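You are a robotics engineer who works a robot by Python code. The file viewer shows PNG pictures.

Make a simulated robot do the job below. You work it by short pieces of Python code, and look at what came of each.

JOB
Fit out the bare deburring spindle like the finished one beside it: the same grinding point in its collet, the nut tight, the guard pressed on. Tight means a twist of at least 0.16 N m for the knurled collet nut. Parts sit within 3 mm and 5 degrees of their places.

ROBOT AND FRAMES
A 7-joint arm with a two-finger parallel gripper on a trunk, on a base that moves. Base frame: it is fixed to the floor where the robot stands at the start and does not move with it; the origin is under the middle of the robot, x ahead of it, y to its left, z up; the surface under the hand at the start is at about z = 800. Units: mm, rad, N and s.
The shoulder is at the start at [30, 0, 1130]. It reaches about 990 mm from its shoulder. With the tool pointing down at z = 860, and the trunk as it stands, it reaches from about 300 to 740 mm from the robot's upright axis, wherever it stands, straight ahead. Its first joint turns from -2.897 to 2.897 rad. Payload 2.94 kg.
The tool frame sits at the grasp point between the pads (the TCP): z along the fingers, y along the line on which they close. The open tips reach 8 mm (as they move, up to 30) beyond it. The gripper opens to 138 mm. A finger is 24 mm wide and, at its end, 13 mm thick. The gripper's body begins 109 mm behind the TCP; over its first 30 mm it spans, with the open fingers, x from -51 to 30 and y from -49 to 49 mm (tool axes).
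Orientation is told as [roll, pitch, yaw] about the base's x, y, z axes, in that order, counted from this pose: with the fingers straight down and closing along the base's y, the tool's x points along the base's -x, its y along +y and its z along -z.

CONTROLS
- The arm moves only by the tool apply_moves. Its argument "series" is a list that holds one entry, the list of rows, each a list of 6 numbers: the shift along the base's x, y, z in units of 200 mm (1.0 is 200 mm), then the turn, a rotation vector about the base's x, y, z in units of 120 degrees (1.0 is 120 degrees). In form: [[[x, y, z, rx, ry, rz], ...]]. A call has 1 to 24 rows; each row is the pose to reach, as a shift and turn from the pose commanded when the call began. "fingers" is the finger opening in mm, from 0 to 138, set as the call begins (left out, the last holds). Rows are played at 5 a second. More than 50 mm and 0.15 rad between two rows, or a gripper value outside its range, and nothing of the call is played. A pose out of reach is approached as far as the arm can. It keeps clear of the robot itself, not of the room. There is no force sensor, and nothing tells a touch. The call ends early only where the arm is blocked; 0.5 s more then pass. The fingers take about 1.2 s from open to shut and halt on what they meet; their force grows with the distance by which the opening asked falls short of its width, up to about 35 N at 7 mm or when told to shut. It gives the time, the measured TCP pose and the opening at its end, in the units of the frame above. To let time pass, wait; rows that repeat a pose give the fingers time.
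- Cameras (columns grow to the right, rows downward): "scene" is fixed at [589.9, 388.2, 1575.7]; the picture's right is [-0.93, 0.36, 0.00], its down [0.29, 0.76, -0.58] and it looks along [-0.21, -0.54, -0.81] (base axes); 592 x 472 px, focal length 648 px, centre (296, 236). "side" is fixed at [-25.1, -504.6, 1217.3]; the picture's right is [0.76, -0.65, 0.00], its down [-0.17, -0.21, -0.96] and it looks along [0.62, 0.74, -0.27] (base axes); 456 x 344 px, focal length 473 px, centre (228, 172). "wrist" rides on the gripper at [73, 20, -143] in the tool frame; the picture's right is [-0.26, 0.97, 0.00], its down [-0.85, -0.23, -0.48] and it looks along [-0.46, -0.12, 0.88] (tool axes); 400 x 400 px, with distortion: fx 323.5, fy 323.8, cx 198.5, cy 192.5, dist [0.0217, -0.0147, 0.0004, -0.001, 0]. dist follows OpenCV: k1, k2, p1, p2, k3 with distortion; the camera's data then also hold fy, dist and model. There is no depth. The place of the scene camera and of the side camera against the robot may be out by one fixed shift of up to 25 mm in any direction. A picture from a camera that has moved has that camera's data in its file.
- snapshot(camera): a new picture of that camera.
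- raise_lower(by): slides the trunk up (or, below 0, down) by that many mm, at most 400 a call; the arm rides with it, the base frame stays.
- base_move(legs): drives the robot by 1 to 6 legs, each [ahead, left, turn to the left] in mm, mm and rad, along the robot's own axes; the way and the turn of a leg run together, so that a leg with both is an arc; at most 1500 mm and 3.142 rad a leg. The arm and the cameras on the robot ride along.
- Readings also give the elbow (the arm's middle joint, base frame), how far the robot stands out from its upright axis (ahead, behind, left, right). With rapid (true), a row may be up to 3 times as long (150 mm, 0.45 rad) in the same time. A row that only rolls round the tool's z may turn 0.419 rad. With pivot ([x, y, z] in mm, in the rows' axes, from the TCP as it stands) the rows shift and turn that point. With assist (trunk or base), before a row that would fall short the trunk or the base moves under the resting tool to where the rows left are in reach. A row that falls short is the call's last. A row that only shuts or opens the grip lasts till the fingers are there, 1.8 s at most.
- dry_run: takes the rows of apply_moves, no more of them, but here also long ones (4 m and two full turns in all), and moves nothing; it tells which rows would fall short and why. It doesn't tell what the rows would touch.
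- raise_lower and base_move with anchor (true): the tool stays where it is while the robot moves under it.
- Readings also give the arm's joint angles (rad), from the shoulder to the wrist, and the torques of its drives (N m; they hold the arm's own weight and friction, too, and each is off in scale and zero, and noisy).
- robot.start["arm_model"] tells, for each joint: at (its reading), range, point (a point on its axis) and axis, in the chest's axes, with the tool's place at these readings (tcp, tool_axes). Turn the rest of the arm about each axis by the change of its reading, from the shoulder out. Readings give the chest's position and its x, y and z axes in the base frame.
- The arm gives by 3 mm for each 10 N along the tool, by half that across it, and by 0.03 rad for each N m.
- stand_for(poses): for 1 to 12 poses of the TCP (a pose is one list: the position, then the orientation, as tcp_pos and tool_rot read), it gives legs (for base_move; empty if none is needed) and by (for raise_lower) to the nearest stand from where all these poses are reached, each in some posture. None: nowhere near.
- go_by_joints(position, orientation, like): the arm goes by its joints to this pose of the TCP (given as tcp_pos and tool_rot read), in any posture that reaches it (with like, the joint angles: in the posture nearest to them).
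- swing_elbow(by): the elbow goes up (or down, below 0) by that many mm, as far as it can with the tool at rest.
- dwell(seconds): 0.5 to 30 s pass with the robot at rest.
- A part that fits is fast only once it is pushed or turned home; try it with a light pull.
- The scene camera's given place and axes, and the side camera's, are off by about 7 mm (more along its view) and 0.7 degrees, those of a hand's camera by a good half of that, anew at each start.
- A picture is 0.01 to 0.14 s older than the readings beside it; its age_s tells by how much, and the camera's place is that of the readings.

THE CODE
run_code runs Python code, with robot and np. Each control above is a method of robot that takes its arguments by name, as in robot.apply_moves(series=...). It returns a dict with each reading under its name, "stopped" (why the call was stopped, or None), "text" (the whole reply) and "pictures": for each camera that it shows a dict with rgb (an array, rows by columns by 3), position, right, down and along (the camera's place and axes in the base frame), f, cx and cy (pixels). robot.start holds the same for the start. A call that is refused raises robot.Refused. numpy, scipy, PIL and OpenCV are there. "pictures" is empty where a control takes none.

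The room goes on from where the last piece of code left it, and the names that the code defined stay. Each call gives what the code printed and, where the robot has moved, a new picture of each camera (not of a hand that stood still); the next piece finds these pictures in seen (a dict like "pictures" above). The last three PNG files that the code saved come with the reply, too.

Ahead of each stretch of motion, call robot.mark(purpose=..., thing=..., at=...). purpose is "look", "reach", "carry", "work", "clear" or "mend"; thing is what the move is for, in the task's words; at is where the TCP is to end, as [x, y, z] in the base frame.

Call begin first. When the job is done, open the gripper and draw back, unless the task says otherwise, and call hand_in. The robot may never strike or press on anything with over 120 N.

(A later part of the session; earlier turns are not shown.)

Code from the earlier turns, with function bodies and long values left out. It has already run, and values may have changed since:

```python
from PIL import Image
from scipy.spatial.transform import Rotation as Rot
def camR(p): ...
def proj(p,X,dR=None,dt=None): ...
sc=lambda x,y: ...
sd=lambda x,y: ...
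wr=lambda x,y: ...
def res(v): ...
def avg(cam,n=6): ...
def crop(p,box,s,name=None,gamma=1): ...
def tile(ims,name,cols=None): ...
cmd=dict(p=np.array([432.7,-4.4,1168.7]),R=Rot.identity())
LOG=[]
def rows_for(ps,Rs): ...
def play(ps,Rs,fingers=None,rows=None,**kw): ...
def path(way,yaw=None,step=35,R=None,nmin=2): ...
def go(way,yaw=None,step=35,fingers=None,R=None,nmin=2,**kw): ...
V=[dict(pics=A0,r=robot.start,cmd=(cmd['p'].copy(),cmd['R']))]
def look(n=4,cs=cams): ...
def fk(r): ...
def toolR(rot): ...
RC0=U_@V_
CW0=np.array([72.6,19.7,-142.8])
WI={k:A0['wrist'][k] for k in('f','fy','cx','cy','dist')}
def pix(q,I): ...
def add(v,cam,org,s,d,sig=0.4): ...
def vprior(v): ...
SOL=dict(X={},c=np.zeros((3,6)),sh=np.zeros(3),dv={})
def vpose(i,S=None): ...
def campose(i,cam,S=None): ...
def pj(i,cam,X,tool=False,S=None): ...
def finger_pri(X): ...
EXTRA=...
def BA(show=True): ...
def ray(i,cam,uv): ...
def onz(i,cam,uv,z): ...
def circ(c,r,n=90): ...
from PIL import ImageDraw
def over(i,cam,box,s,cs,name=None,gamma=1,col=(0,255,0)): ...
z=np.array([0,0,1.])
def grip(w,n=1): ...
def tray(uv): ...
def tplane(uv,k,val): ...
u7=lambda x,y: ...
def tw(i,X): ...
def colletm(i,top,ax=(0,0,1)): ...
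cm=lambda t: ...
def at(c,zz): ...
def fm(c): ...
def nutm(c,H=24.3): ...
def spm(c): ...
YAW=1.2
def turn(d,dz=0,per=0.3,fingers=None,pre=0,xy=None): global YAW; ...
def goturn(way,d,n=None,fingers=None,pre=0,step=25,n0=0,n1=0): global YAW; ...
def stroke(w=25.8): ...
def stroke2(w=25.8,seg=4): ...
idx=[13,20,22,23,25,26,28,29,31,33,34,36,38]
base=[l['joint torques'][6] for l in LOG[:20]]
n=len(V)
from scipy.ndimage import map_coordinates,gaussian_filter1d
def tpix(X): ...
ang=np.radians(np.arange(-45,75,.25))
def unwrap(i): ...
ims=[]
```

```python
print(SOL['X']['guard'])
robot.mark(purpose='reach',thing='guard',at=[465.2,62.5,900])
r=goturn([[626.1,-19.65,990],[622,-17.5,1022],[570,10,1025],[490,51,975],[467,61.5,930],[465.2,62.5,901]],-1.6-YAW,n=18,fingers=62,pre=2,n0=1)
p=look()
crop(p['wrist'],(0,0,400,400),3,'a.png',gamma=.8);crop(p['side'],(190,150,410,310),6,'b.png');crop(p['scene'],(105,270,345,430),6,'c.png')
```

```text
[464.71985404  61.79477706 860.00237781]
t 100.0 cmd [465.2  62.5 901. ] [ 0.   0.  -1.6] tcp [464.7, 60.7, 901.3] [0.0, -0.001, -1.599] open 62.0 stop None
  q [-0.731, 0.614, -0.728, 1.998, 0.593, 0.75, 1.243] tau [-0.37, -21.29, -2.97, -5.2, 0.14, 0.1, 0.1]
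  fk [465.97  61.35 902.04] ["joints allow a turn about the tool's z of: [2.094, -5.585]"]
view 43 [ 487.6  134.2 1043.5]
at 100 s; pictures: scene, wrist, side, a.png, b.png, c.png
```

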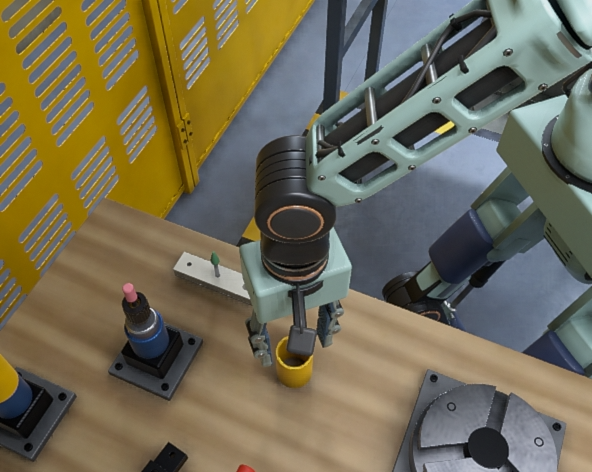

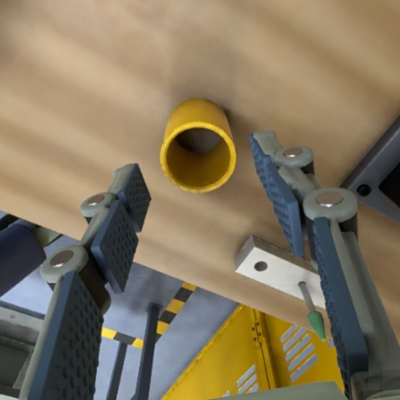

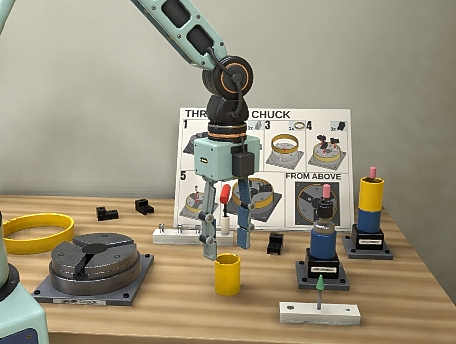

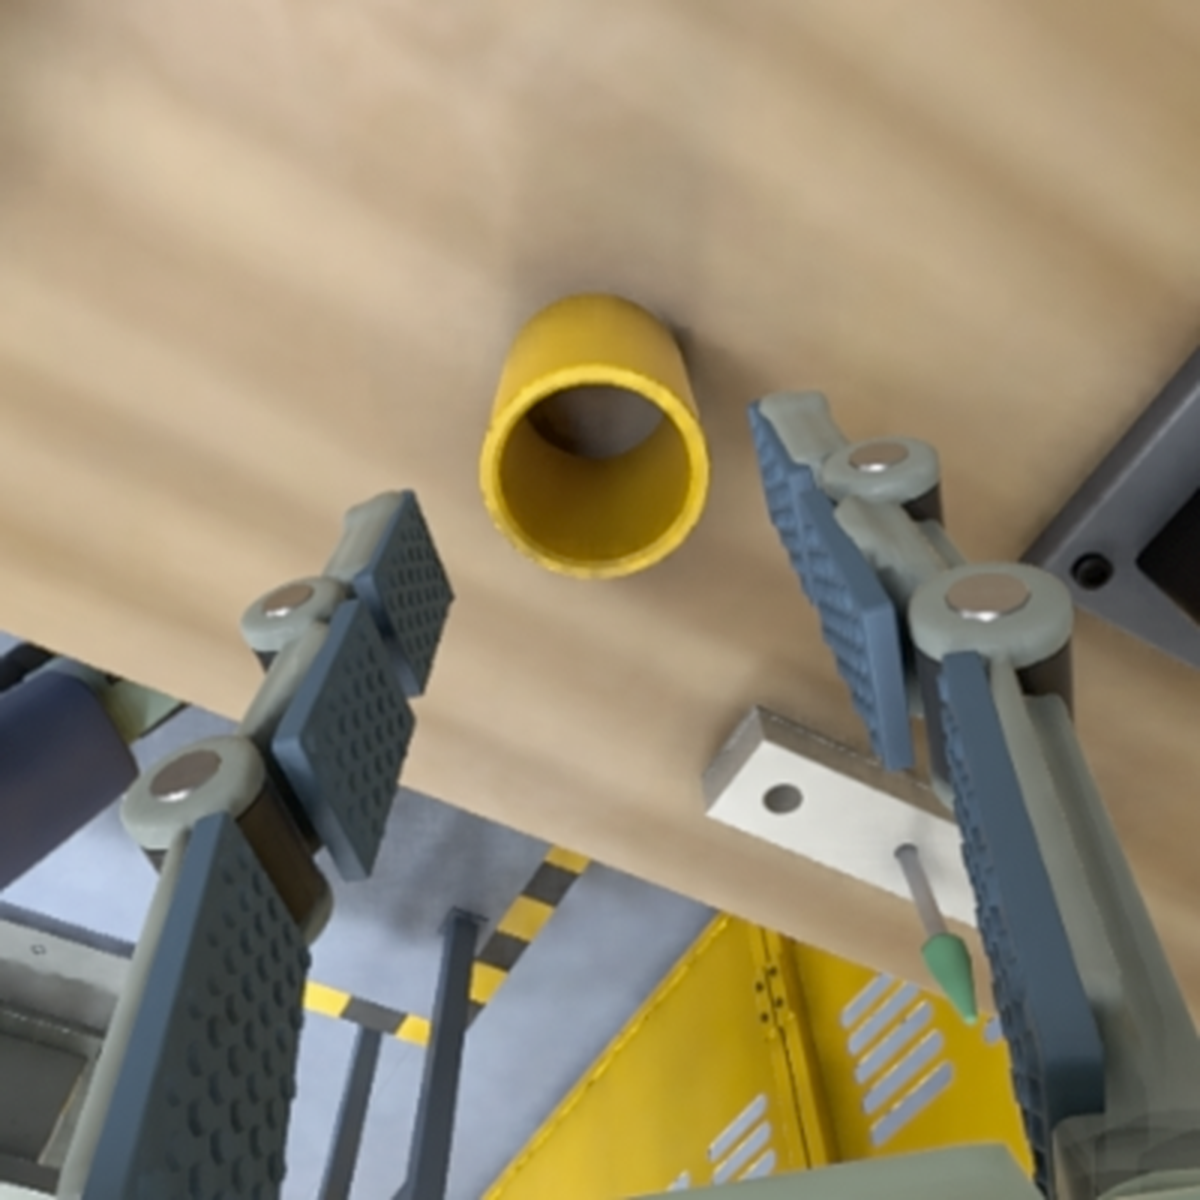

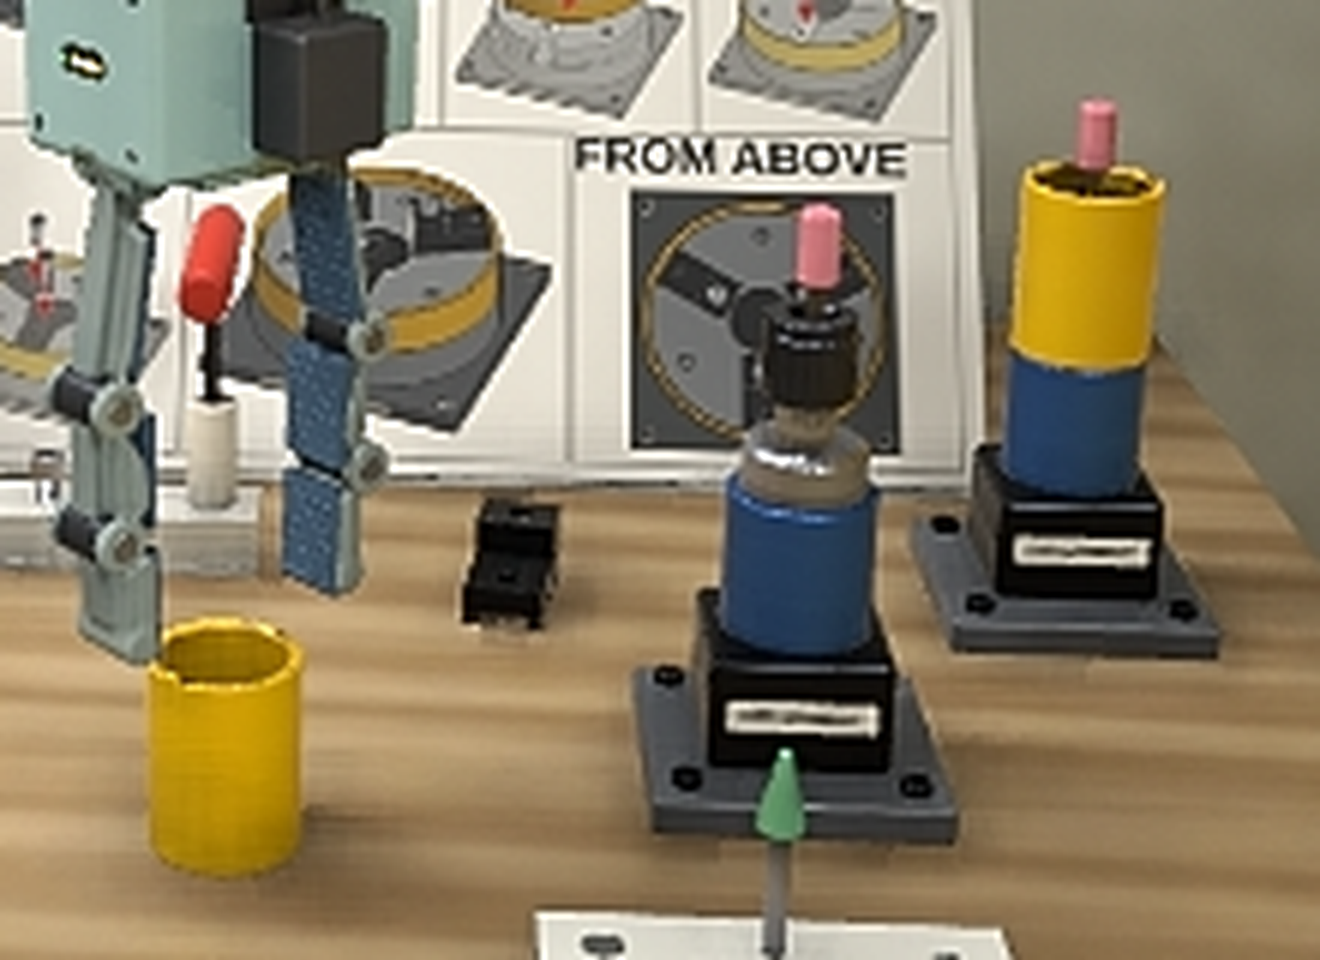

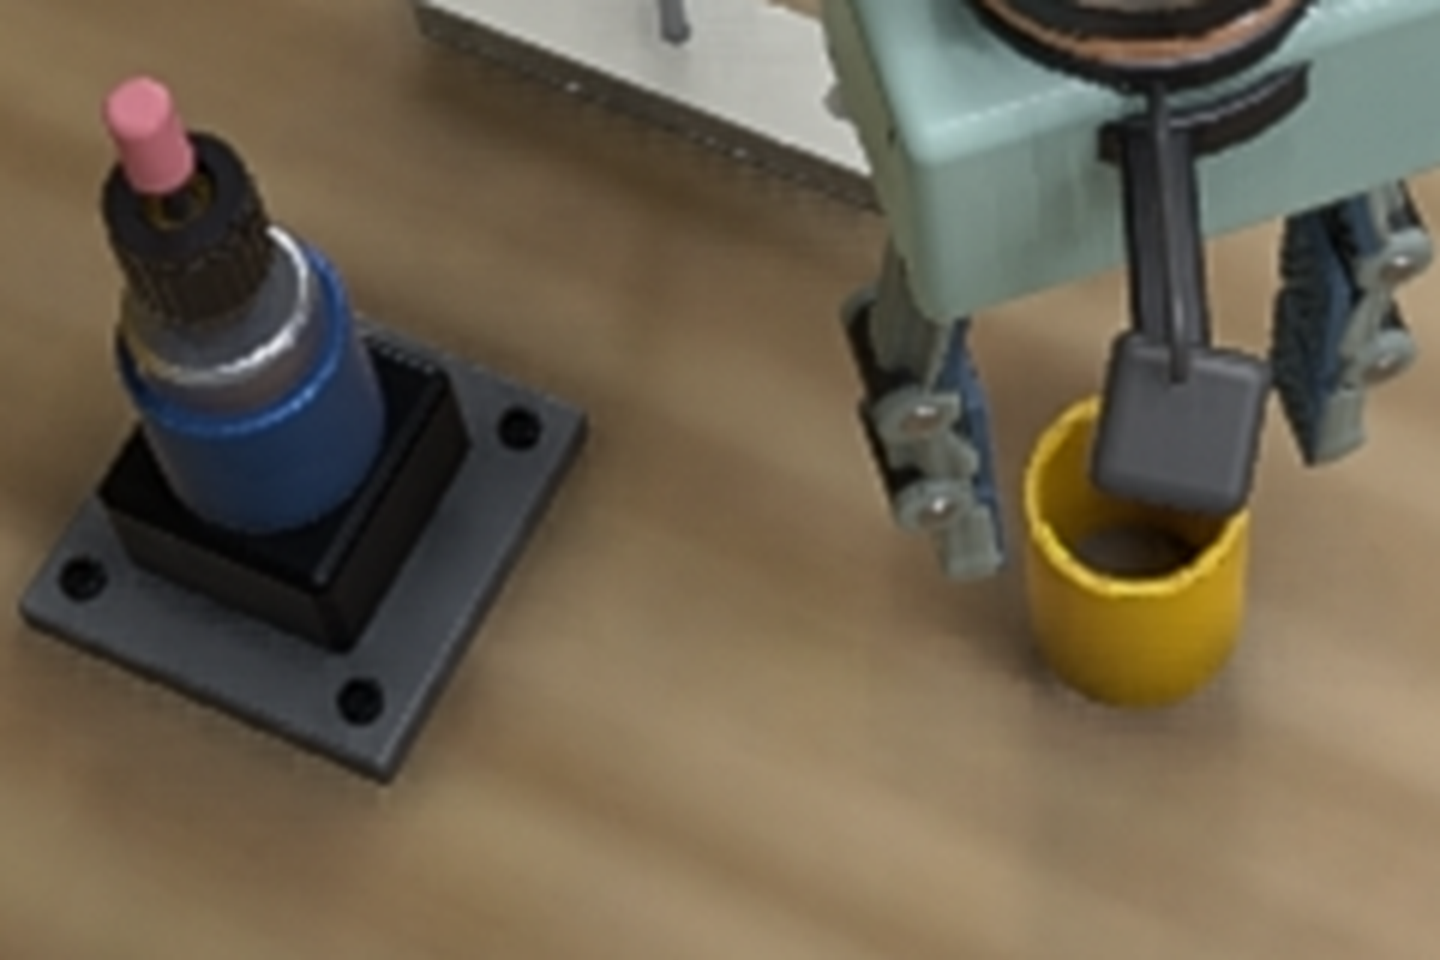

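```python
add(43,'wrist',(0,0),3,dict(guard=(595,472),b1=(1092,571),r2=(763,739),r1=(707,813),greenb=(906,853)),.45)
add(43,'side',(190,150),6,dict(ptop=(821,209),ntop2=(812,319)),.5)
add(43,'scene',(105,270),6,dict(ptop=(138,106),ntop2=(178,198)),.5)
add(10,'wrist',(20,150),10,dict(f3=(281,259),f1=(937,341)),.35)
EXTRA.append(lambda X:list((X['ptop']-X['spin'])[:2]/.3)+list((X['ntop2']-X['spin'])[:2]/.2))
BA(['guard','ptop','ntop2','spin','fpink','fguard','f2','f3'])
G_=SOL['X']['guard']; S_=SOL['X']['spin']
FC=(SOL['X']['f2']+SOL['X']['f3'])/2
gm=lambda c:[circ(c,23,60),circ(c,19.3,50),circ(c-58.5*z,23,60)]
def fm(c): return [circ(at(c,954.3),23,50),circ(at(c,981.3),6,20),circ(at(c,960),6,20),circ(at(c,949.3),13,40),circ(at(c,949.3),7.5,24)]
tile([over(43,'wrist',(150,90,245,200),6,gm(G_)),over(10,'wrist',(0,265,70,355),8,fm(FC),gamma=.5),over(6,'wrist',(230,325,305,400),8,fm(FC),gamma=.5),over(43,'scene',(110,275,165,345),10,fm(S_)[1:],gamma=.6),over(43,'side',(305,178,345,238),11,fm(S_)[1:],gamma=.6),over(43,'side',(352,160,392,220),11,fm(FC),gamma=.6)],'a.png',3)
```

```text
spin [625.76 -20.17 935.8 ] [0.21 0.19 1.02]
guard [465.32  62.11 859.23] [0.31 0.29 0.92]
f2 [795.09  42.7  814.11] [0.44 0.35 0.84]
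f3 [795.45 -53.66 814.11] [0.44 0.33 0.84]
fpink [794.58  -5.57 981.46] [2.4  1.03 1.81]
fguard [796.24  -5.24 954.27] [2.47 1.08 1.93]
ptop [625.81 -20.16 981.84] [0.32 0.33 1.04]
ntop2 [625.74 -20.16 947.75] [0.27 0.26 1.05]
[[-0.0091  0.0004 -0.0005 -1.7148 -4.5422  0.8359]
 [ 0.0032  0.0115  0.0017  1.0521  2.9416  0.5911]
 [-0.0061  0.0048 -0.0009  0.2858 -0.8495  5.1843]] [-3.8 -8.   8.7] rms 0.5259131699180005
15 [ 548.25 -133.5   877.91] cmd [ 548.3 -133.3  879.3] [-0.0001  0.0002  0.0001  0.1003  0.0585 -0.1499]
16 [ 547.98 -133.98  924.48] cmd [ 548.3 -133.3  925. ] [ 0.      0.0002 -0.     -0.3429 -0.069  -0.078 ]
17 [ 625.46  -20.47 1031.9 ] cmd [ 626.1  -19.9 1032. ] [ 0.      0.0006  0.     -0.0836 -0.1182  0.0017]
43 [465.2   61.61 901.26] cmd [465.2  62.5 901. ] [ 0.0002  0.0001  0.0004 -0.2403  0.0091 -0.0439]
out (1, 'wrist', 'green') [ 0.2 -1.3]
out (1, 'wrist', 'guard') [-0.1  0.9]
out (17, 'wrist', 'T12_m1') [1.1 0.1]
out (17, 'wrist', 'T12_p1') [1.  0.2]
at 100 s; pictures: a.png
```

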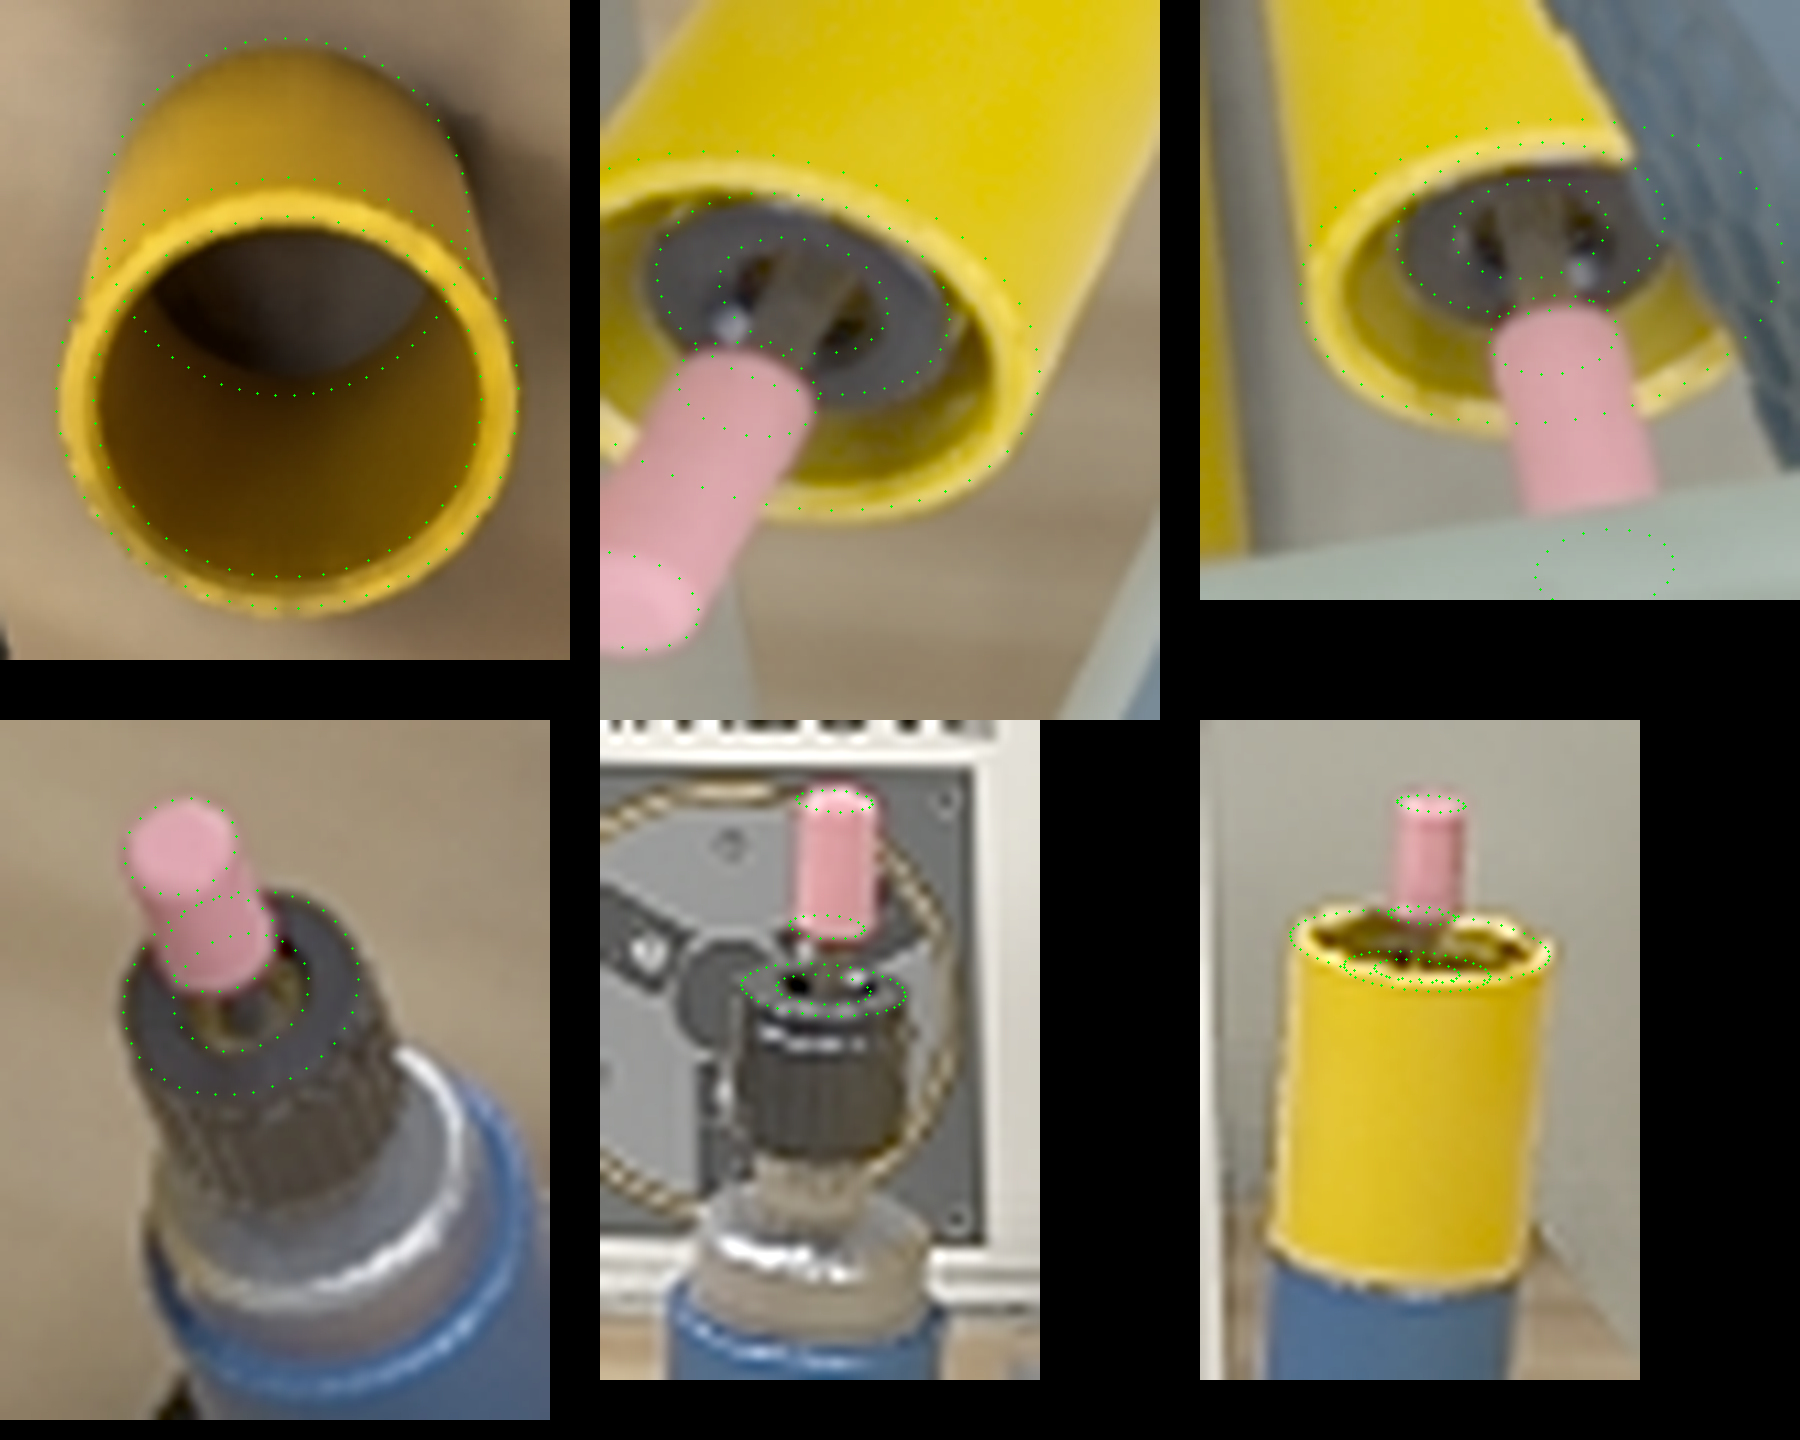

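```python
robot.mark(purpose='reach',thing='guard',at=[465.4,62.6,864.5])
r=go([[465.4,62.6,864.5]],step=12)
r=grip(41.5)
p=look()
robot.mark(purpose='carry',thing='guard',at=[626.1,-19.65,980])
r=go([[465.4,62.6,885],[475,58,925]],step=16)
p=look()
tile([crop(v['pics']['wrist'],(130,100,270,250),6,gamma=.8) for v in V[-2:]],'a.png');crop(p['side'],(190,170,290,290),9,'b.png')
```

```text
t 101.2 cmd [465.4  62.6 864.5] [ 0.   0.  -1.6] tcp [465.1, 61.4, 862.8] [0.0, 0.0, -1.603] open 62.0 stop None
  q [-0.675, 0.684, -0.656, 2.007, 0.661, 0.674, 1.192] tau [-0.26, -22.41, -2.79, -4.36, 0.17, -0.12, 0.01]
t 101.8 cmd [465.4  62.6 864.5] [ 0.   0.  -1.6] tcp [465.1, 61.9, 864.8] [0.0, 0.0, -1.603] open 45.7 stop None
  q [-0.677, 0.681, -0.658, 2.007, 0.66, 0.675, 1.194] tau [-0.37, -21.45, -2.68, -4.18, 0.11, -0.25, 0.03]
view 44 [ 487.1  132.9 1006.4]
t 103.2 cmd [475.  58. 925.] [ 0.   0.  -1.6] tcp [474.5, 58.4, 925.4] [0.0, 0.0, -1.601] open 45.7 stop None
  q [-0.731, 0.585, -0.754, 1.957, 0.545, 0.813, 1.274] tau [-0.82, -20.89, -3.02, -5.26, 0.05, -0.12, 0.07]
view 45 [ 497.7  129.5 1068.3]
at 103 s; pictures: scene, wrist, side, a.png, b.png
```

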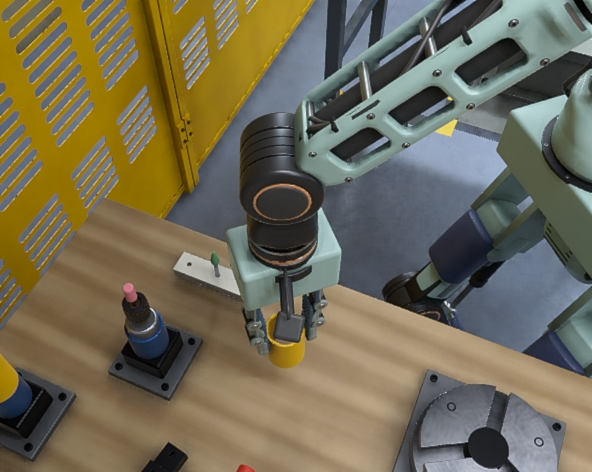

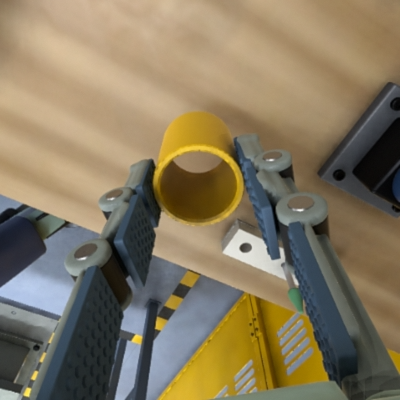

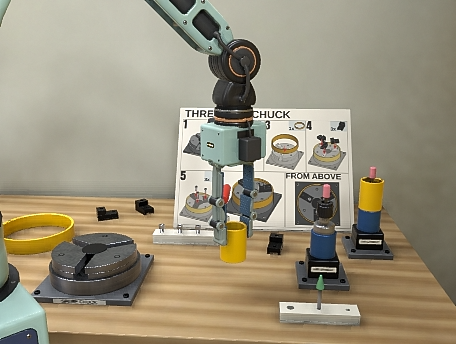

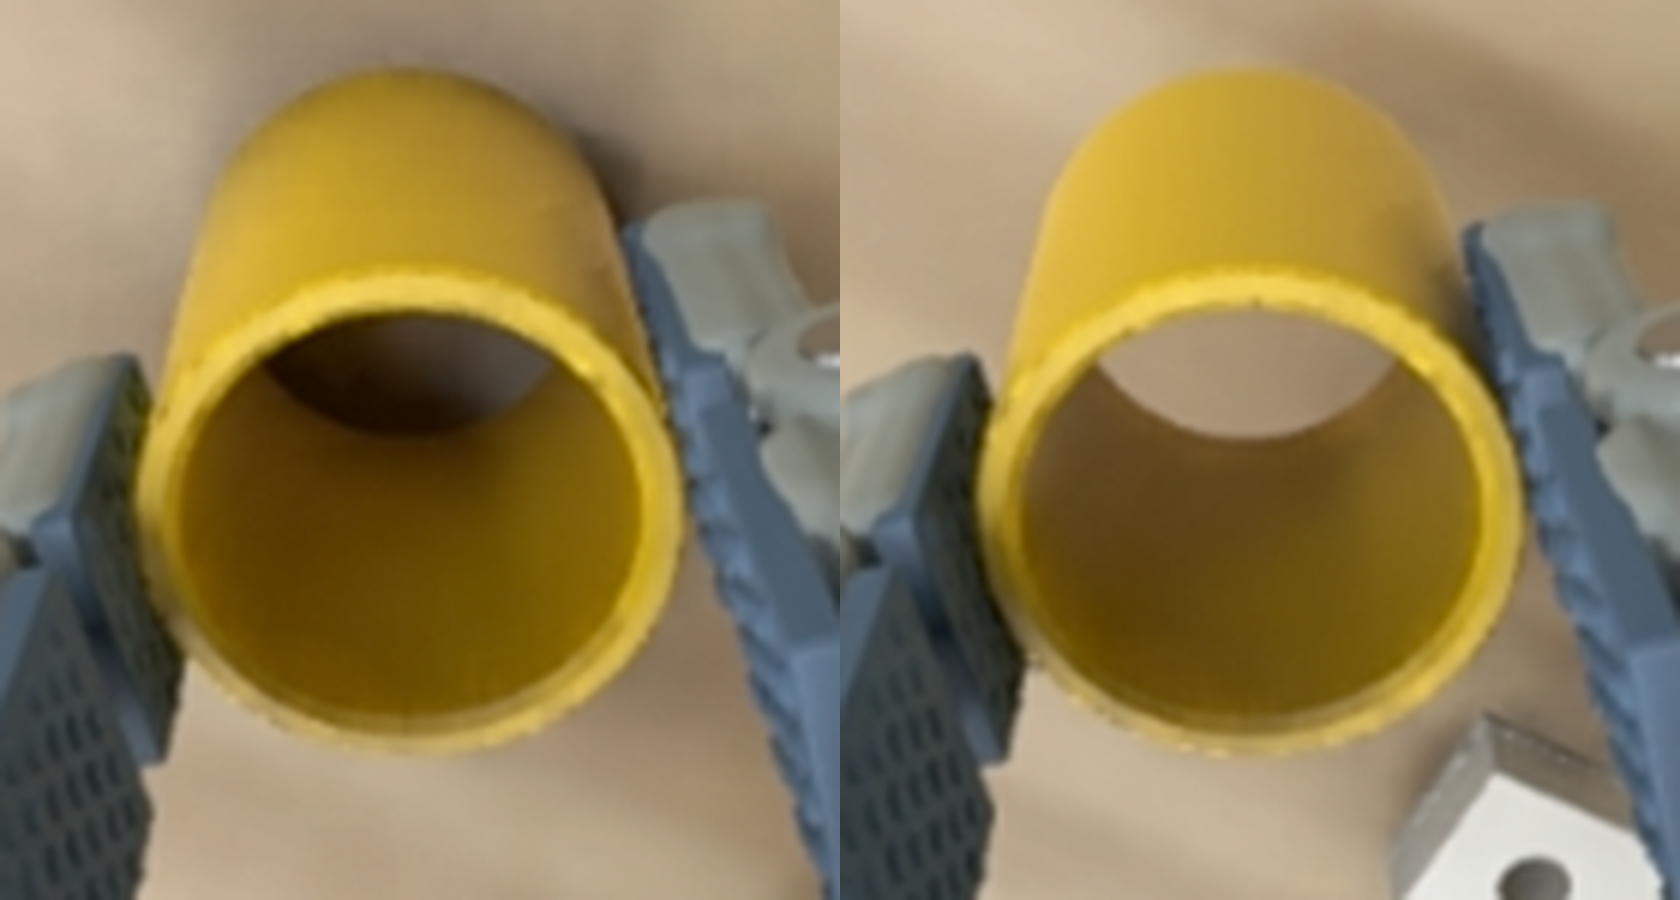

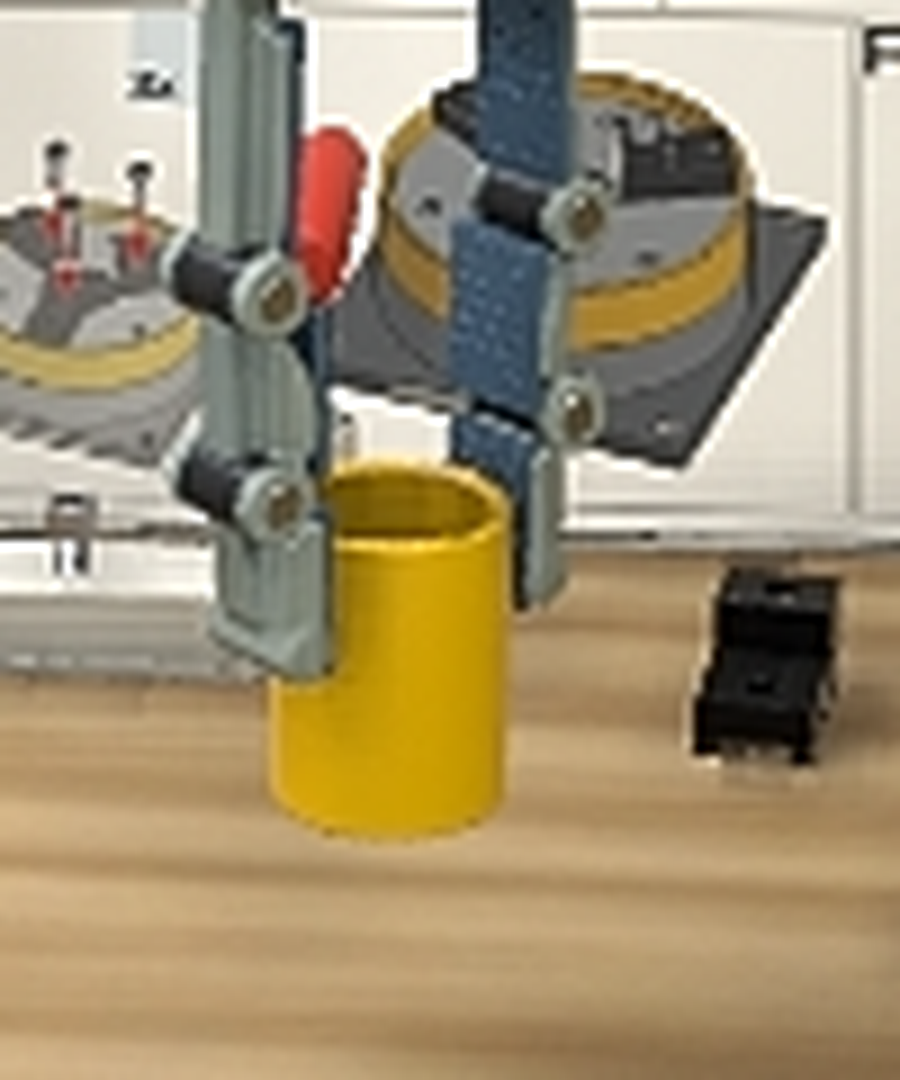

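```python
def tcirc(c,r,n=60): return circ(c,r,n)
for zz in(4,4.7,5.4): print(tplane((130+411/6,100+510/6),2,zz))
im=crop(p['wrist'],(130,100,270,250),7,gamma=.8); d=ImageDraw.Draw(im)
for c in [circ([0,0,4.7],22.7,60),circ([0,0,63.2],22.7,60),circ([0,0,63.2],19.5,60)]:
    for u in (tpix(c)-(130,100))*7: d.ellipse([u[0]-1,u[1]-1,u[0]+1,u[1]+1],fill=(0,0,255))
im.save('c.png')
ps,Rs=path([[510,42,1010],[565,12,1062],[612,-13,1070],[626.1,-19.65,1052],[626.1,-19.65,1020],[626.1,-19.65,981]],step=22)
print(len(ps),np.round(ps,0).tolist())
```

```text
[1.78750234 0.55222194 4.        ]
[1.43606683 0.46177425 4.7       ]
[1.08463132 0.37132655 5.4       ]
19 [[477.0, 57.0, 935.0], [481.0, 56.0, 948.0], [486.0, 54.0, 961.0], [492.0, 51.0, 976.0], [499.0, 47.0, 992.0], [508.0, 43.0, 1007.0], [519.0, 38.0, 1022.0], [532.0, 30.0, 1038.0], [547.0, 22.0, 1052.0], [563.0, 13.0, 1061.0], [581.0, 3.0, 1066.0], [601.0, -7.0, 1069.0], [616.0, -15.0, 1068.0], [626.0, -20.0, 1051.0], [626.0, -20.0, 1034.0], [626.0, -20.0, 1017.0], [626.0, -20.0, 1003.0], [626.0, -20.0, 991.0], [626.0, -20.0, 981.0]]
at 103 s; pictures: c.png
```

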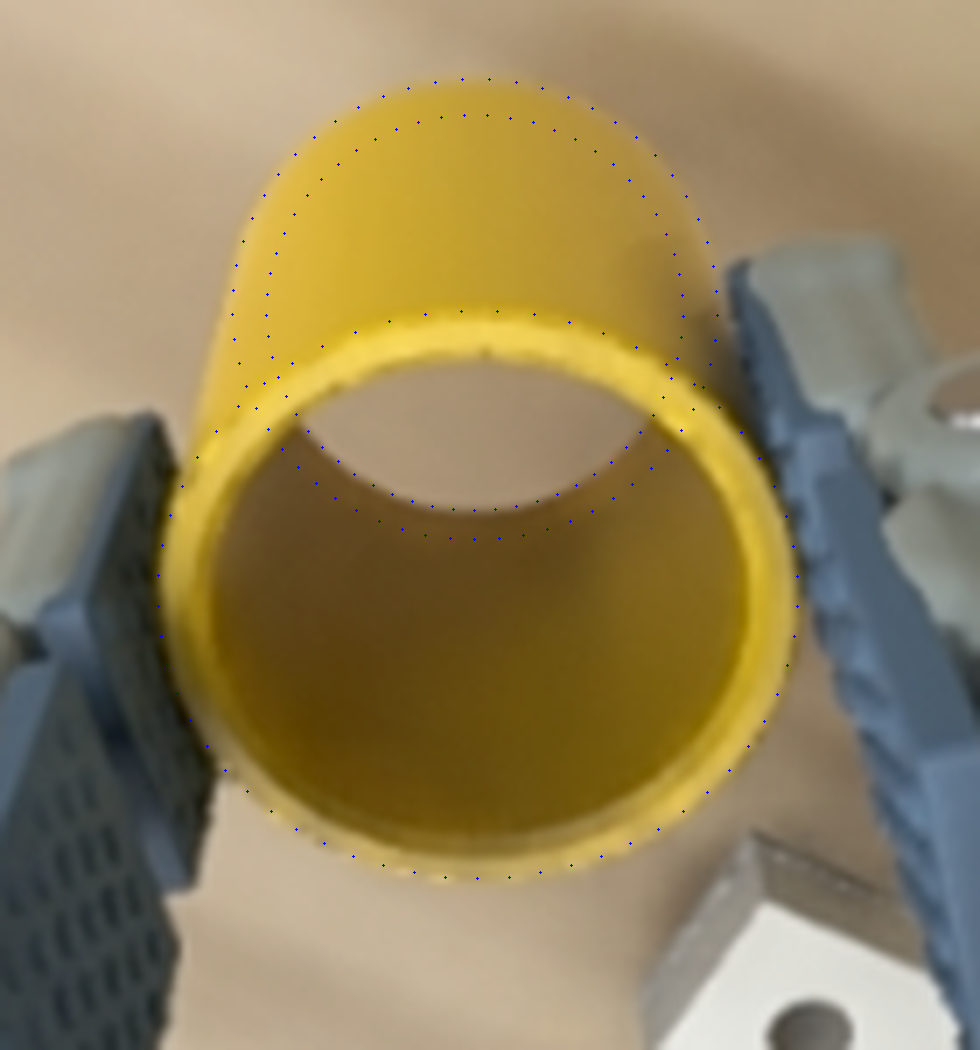

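```python
r=play(ps,Rs)
p=look()
crop(p['wrist'],(100,20,310,260),5,'a.png',gamma=.7);crop(p['side'],(290,140,395,260),10,'b.png');crop(p['scene'],(85,240,195,400),7,'c.png')
```

```text
t 107.2 cmd [626.1 -19.6 981. ] [ 0.   0.  -1.6] tcp [626.9, -19.9, 980.3] [0.0, 0.0, -1.601] open 45.7 stop None
  q [-0.38, 0.848, -0.728, 1.288, 0.56, 1.21, 1.232] tau [-0.09, -29.1, -3.77, -6.78, 0.19, -0.03, 0.01]
view 46 [ 647.9   51.  1122.3]
at 107 s; pictures: scene, wrist, side, a.png, b.png, c.png
```

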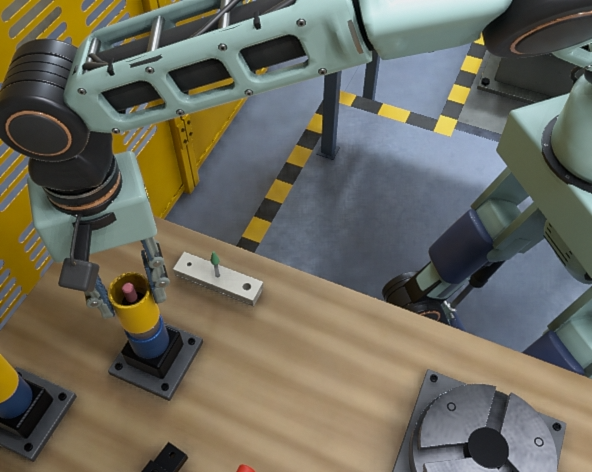

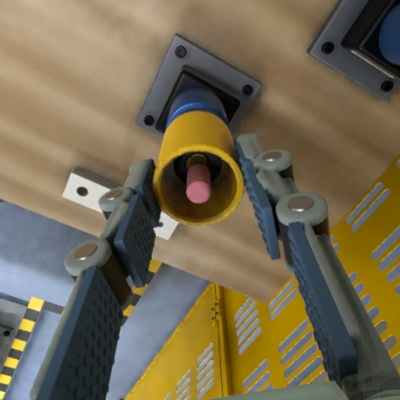

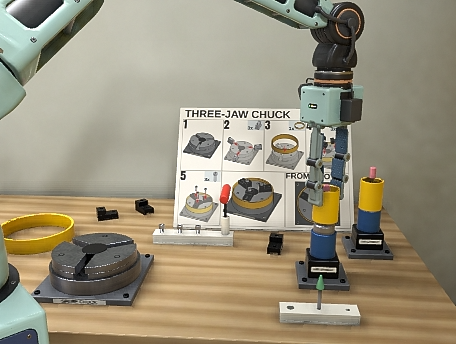

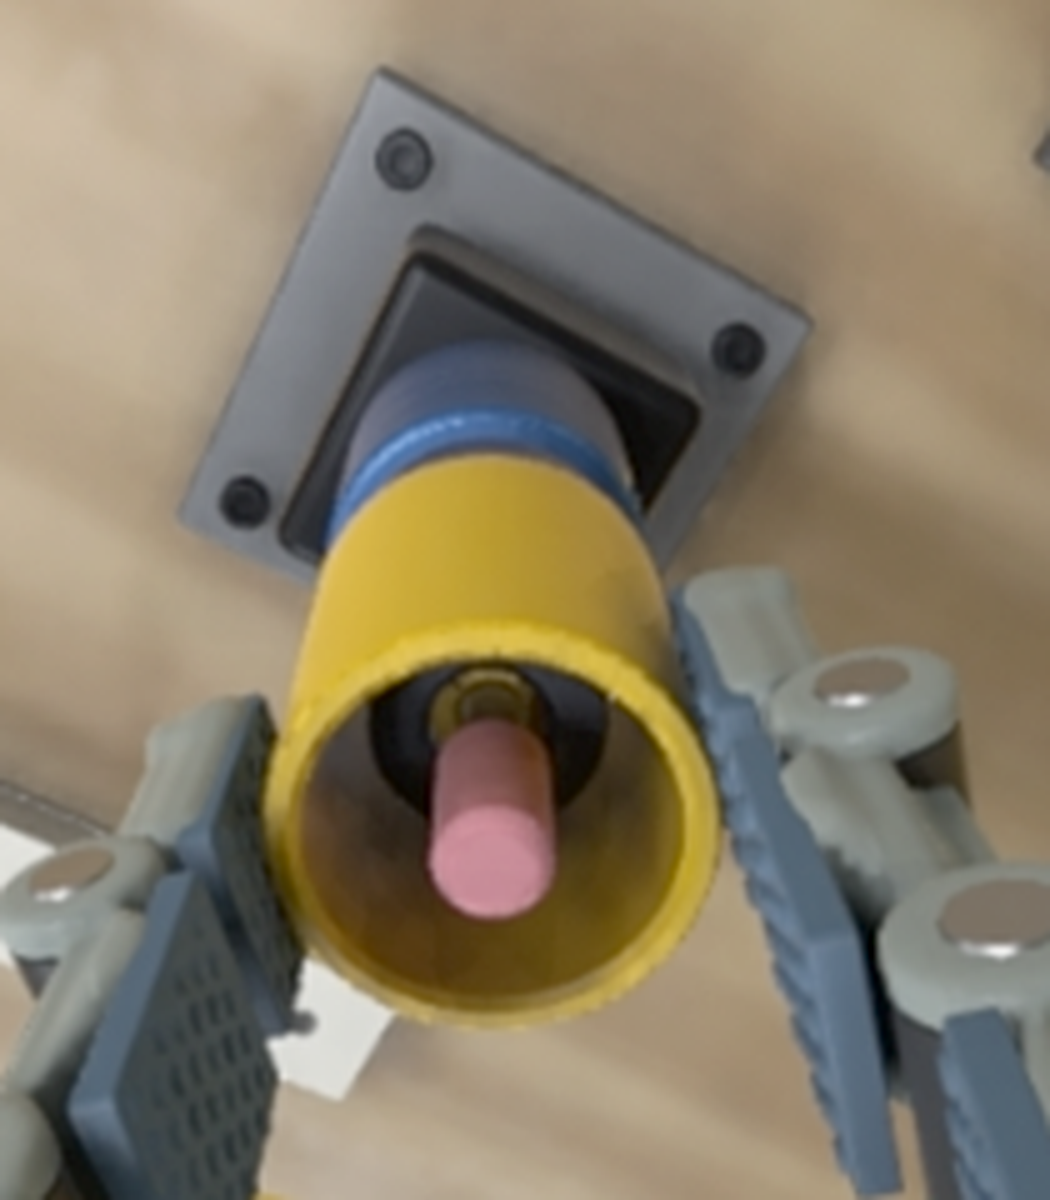

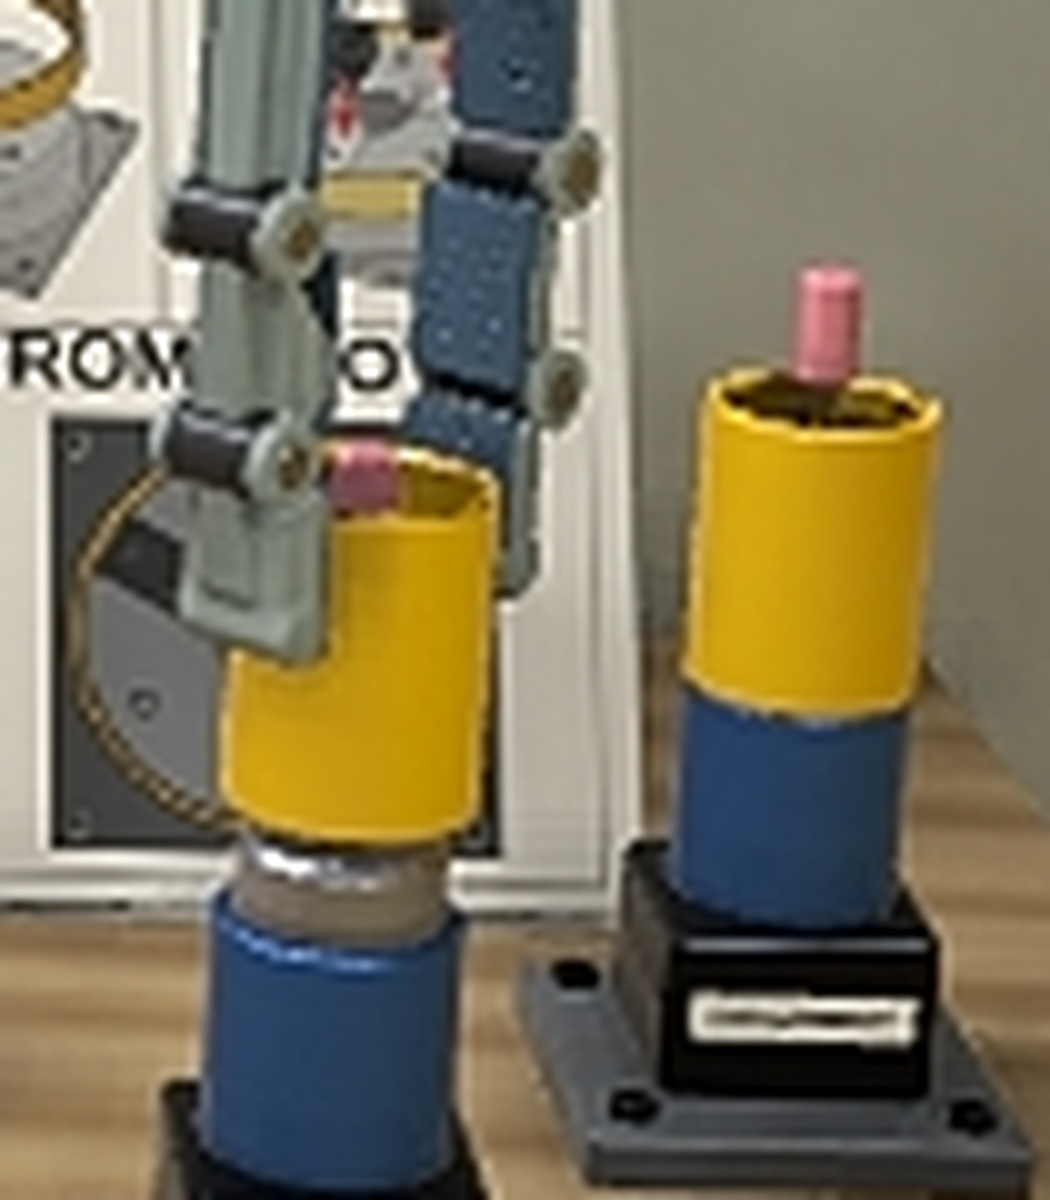

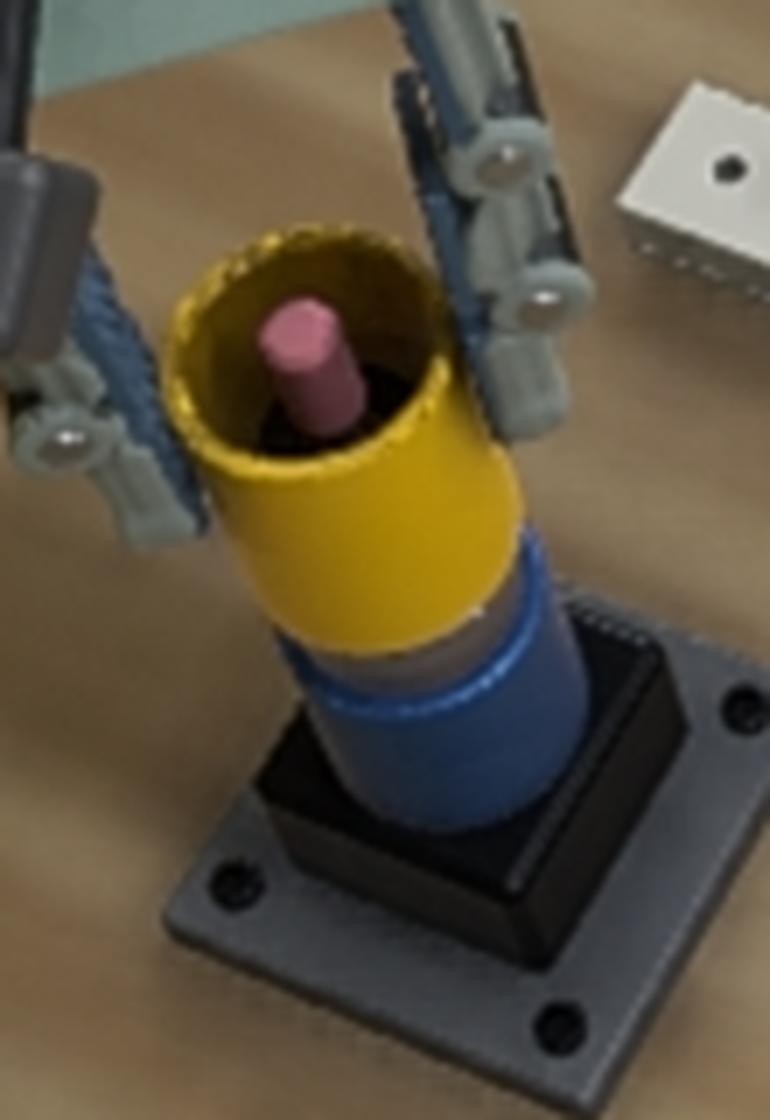

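```python
add(46,'wrist',(100,20),5,dict(b2=(404,159),b4=(739,349),b1=(244,501),ptop=(492,868)),.35)
BA(['spin','ptop'])
off=SOL['X']['spin']-tw(46,[0,0,63.2]); print('off',off)
xy=cmd['p'][:2]+np.clip(off[:2],-1,1)
robot.mark(purpose='work',thing='guard',at=[float(xy[0]),float(xy[1]),957])
t0=-29.2
for zz in (971,966,961):
    r=go([[*xy,zz]],step=6,nmin=1)
    if r['joint torques'][1]-t0>2.5: break
p=look(); V[-1]['contact']=True
crop(p['wrist'],(100,20,310,260),5,'a.png',gamma=.7);crop(p['side'],(290,140,395,260),10,'b.png')
```

```text
spin [625.83 -20.18 935.69] [0.2  0.18 1.02]
ptop [625.95 -20.33 982.38] [0.25 0.31 0.94]
[[-0.0093  0.0005 -0.0005 -1.6367 -4.5938  1.0133]
 [ 0.0033  0.0117  0.0017  0.9644  2.9882  0.4292]
 [-0.0064  0.005  -0.0009  0.3347 -0.87    5.2483]] [-3.8 -8.   8.8] rms 0.5280062230176007
16 [ 547.99 -133.97  924.48] cmd [ 548.3 -133.3  925. ] [ 0.0001  0.0002 -0.     -0.3325 -0.0573 -0.0801]
17 [ 625.54  -20.49 1031.93] cmd [ 626.1  -19.9 1032. ] [ 0.      0.0004  0.     -0.0024 -0.1418  0.032 ]
43 [465.22  61.65 901.22] cmd [465.2  62.5 901. ] [ 0.0003  0.0001  0.0005 -0.2206  0.0501 -0.078 ]
46 [625.89 -20.79 980.38] cmd [626.1  -19.65 981.  ] [-0.0007  0.      0.     -0.3405 -0.2708 -0.1685]
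out (1, 'wrist', 'green') [ 0.2 -1.3]
out (1, 'wrist', 'guard') [-0.1  0.9]
out (17, 'wrist', 'T12_m1') [1.1 0.1]
out (17, 'wrist', 'T12_p1') [1.  0.2]
off [ 0.01234547  0.77854362 18.51263131]
t 108.1 cmd [626.1 -18.9 971. ] [ 0.   0.  -1.6] tcp [626.1, -20.2, 970.9] [0.0, 0.0, -1.601] open 45.7 stop None
  q [-0.382, 0.857, -0.721, 1.302, 0.565, 1.187, 1.227] tau [-0.15, -29.0, -3.69, -6.43, 0.17, -0.04, 0.02]
t 108.8 cmd [626.1 -18.9 966. ] [ 0.   0.  -1.6] tcp [625.0, -21.0, 965.2] [0.0, 0.0, -1.603] open 45.7 stop None
  q [-0.38, 0.862, -0.717, 1.307, 0.569, 1.178, 1.225] tau [-0.34, -29.47, -3.67, -6.3, 0.11, 0.0, 0.02]
t 109.7 cmd [626.1 -18.9 961. ] [ 0.   0.  -1.6] tcp [626.0, -19.2, 958.9] [0.0, -0.002, -1.603] open 45.7 stop None
  q [-0.38, 0.869, -0.714, 1.309, 0.571, 1.169, 1.225] tau [-0.6, -29.43, -3.39, -6.21, 0.35, -0.09, -0.01]
view 47 [ 648.    50.8 1103.1]
at 110 s; pictures: scene, wrist, side, a.png, b.png
```

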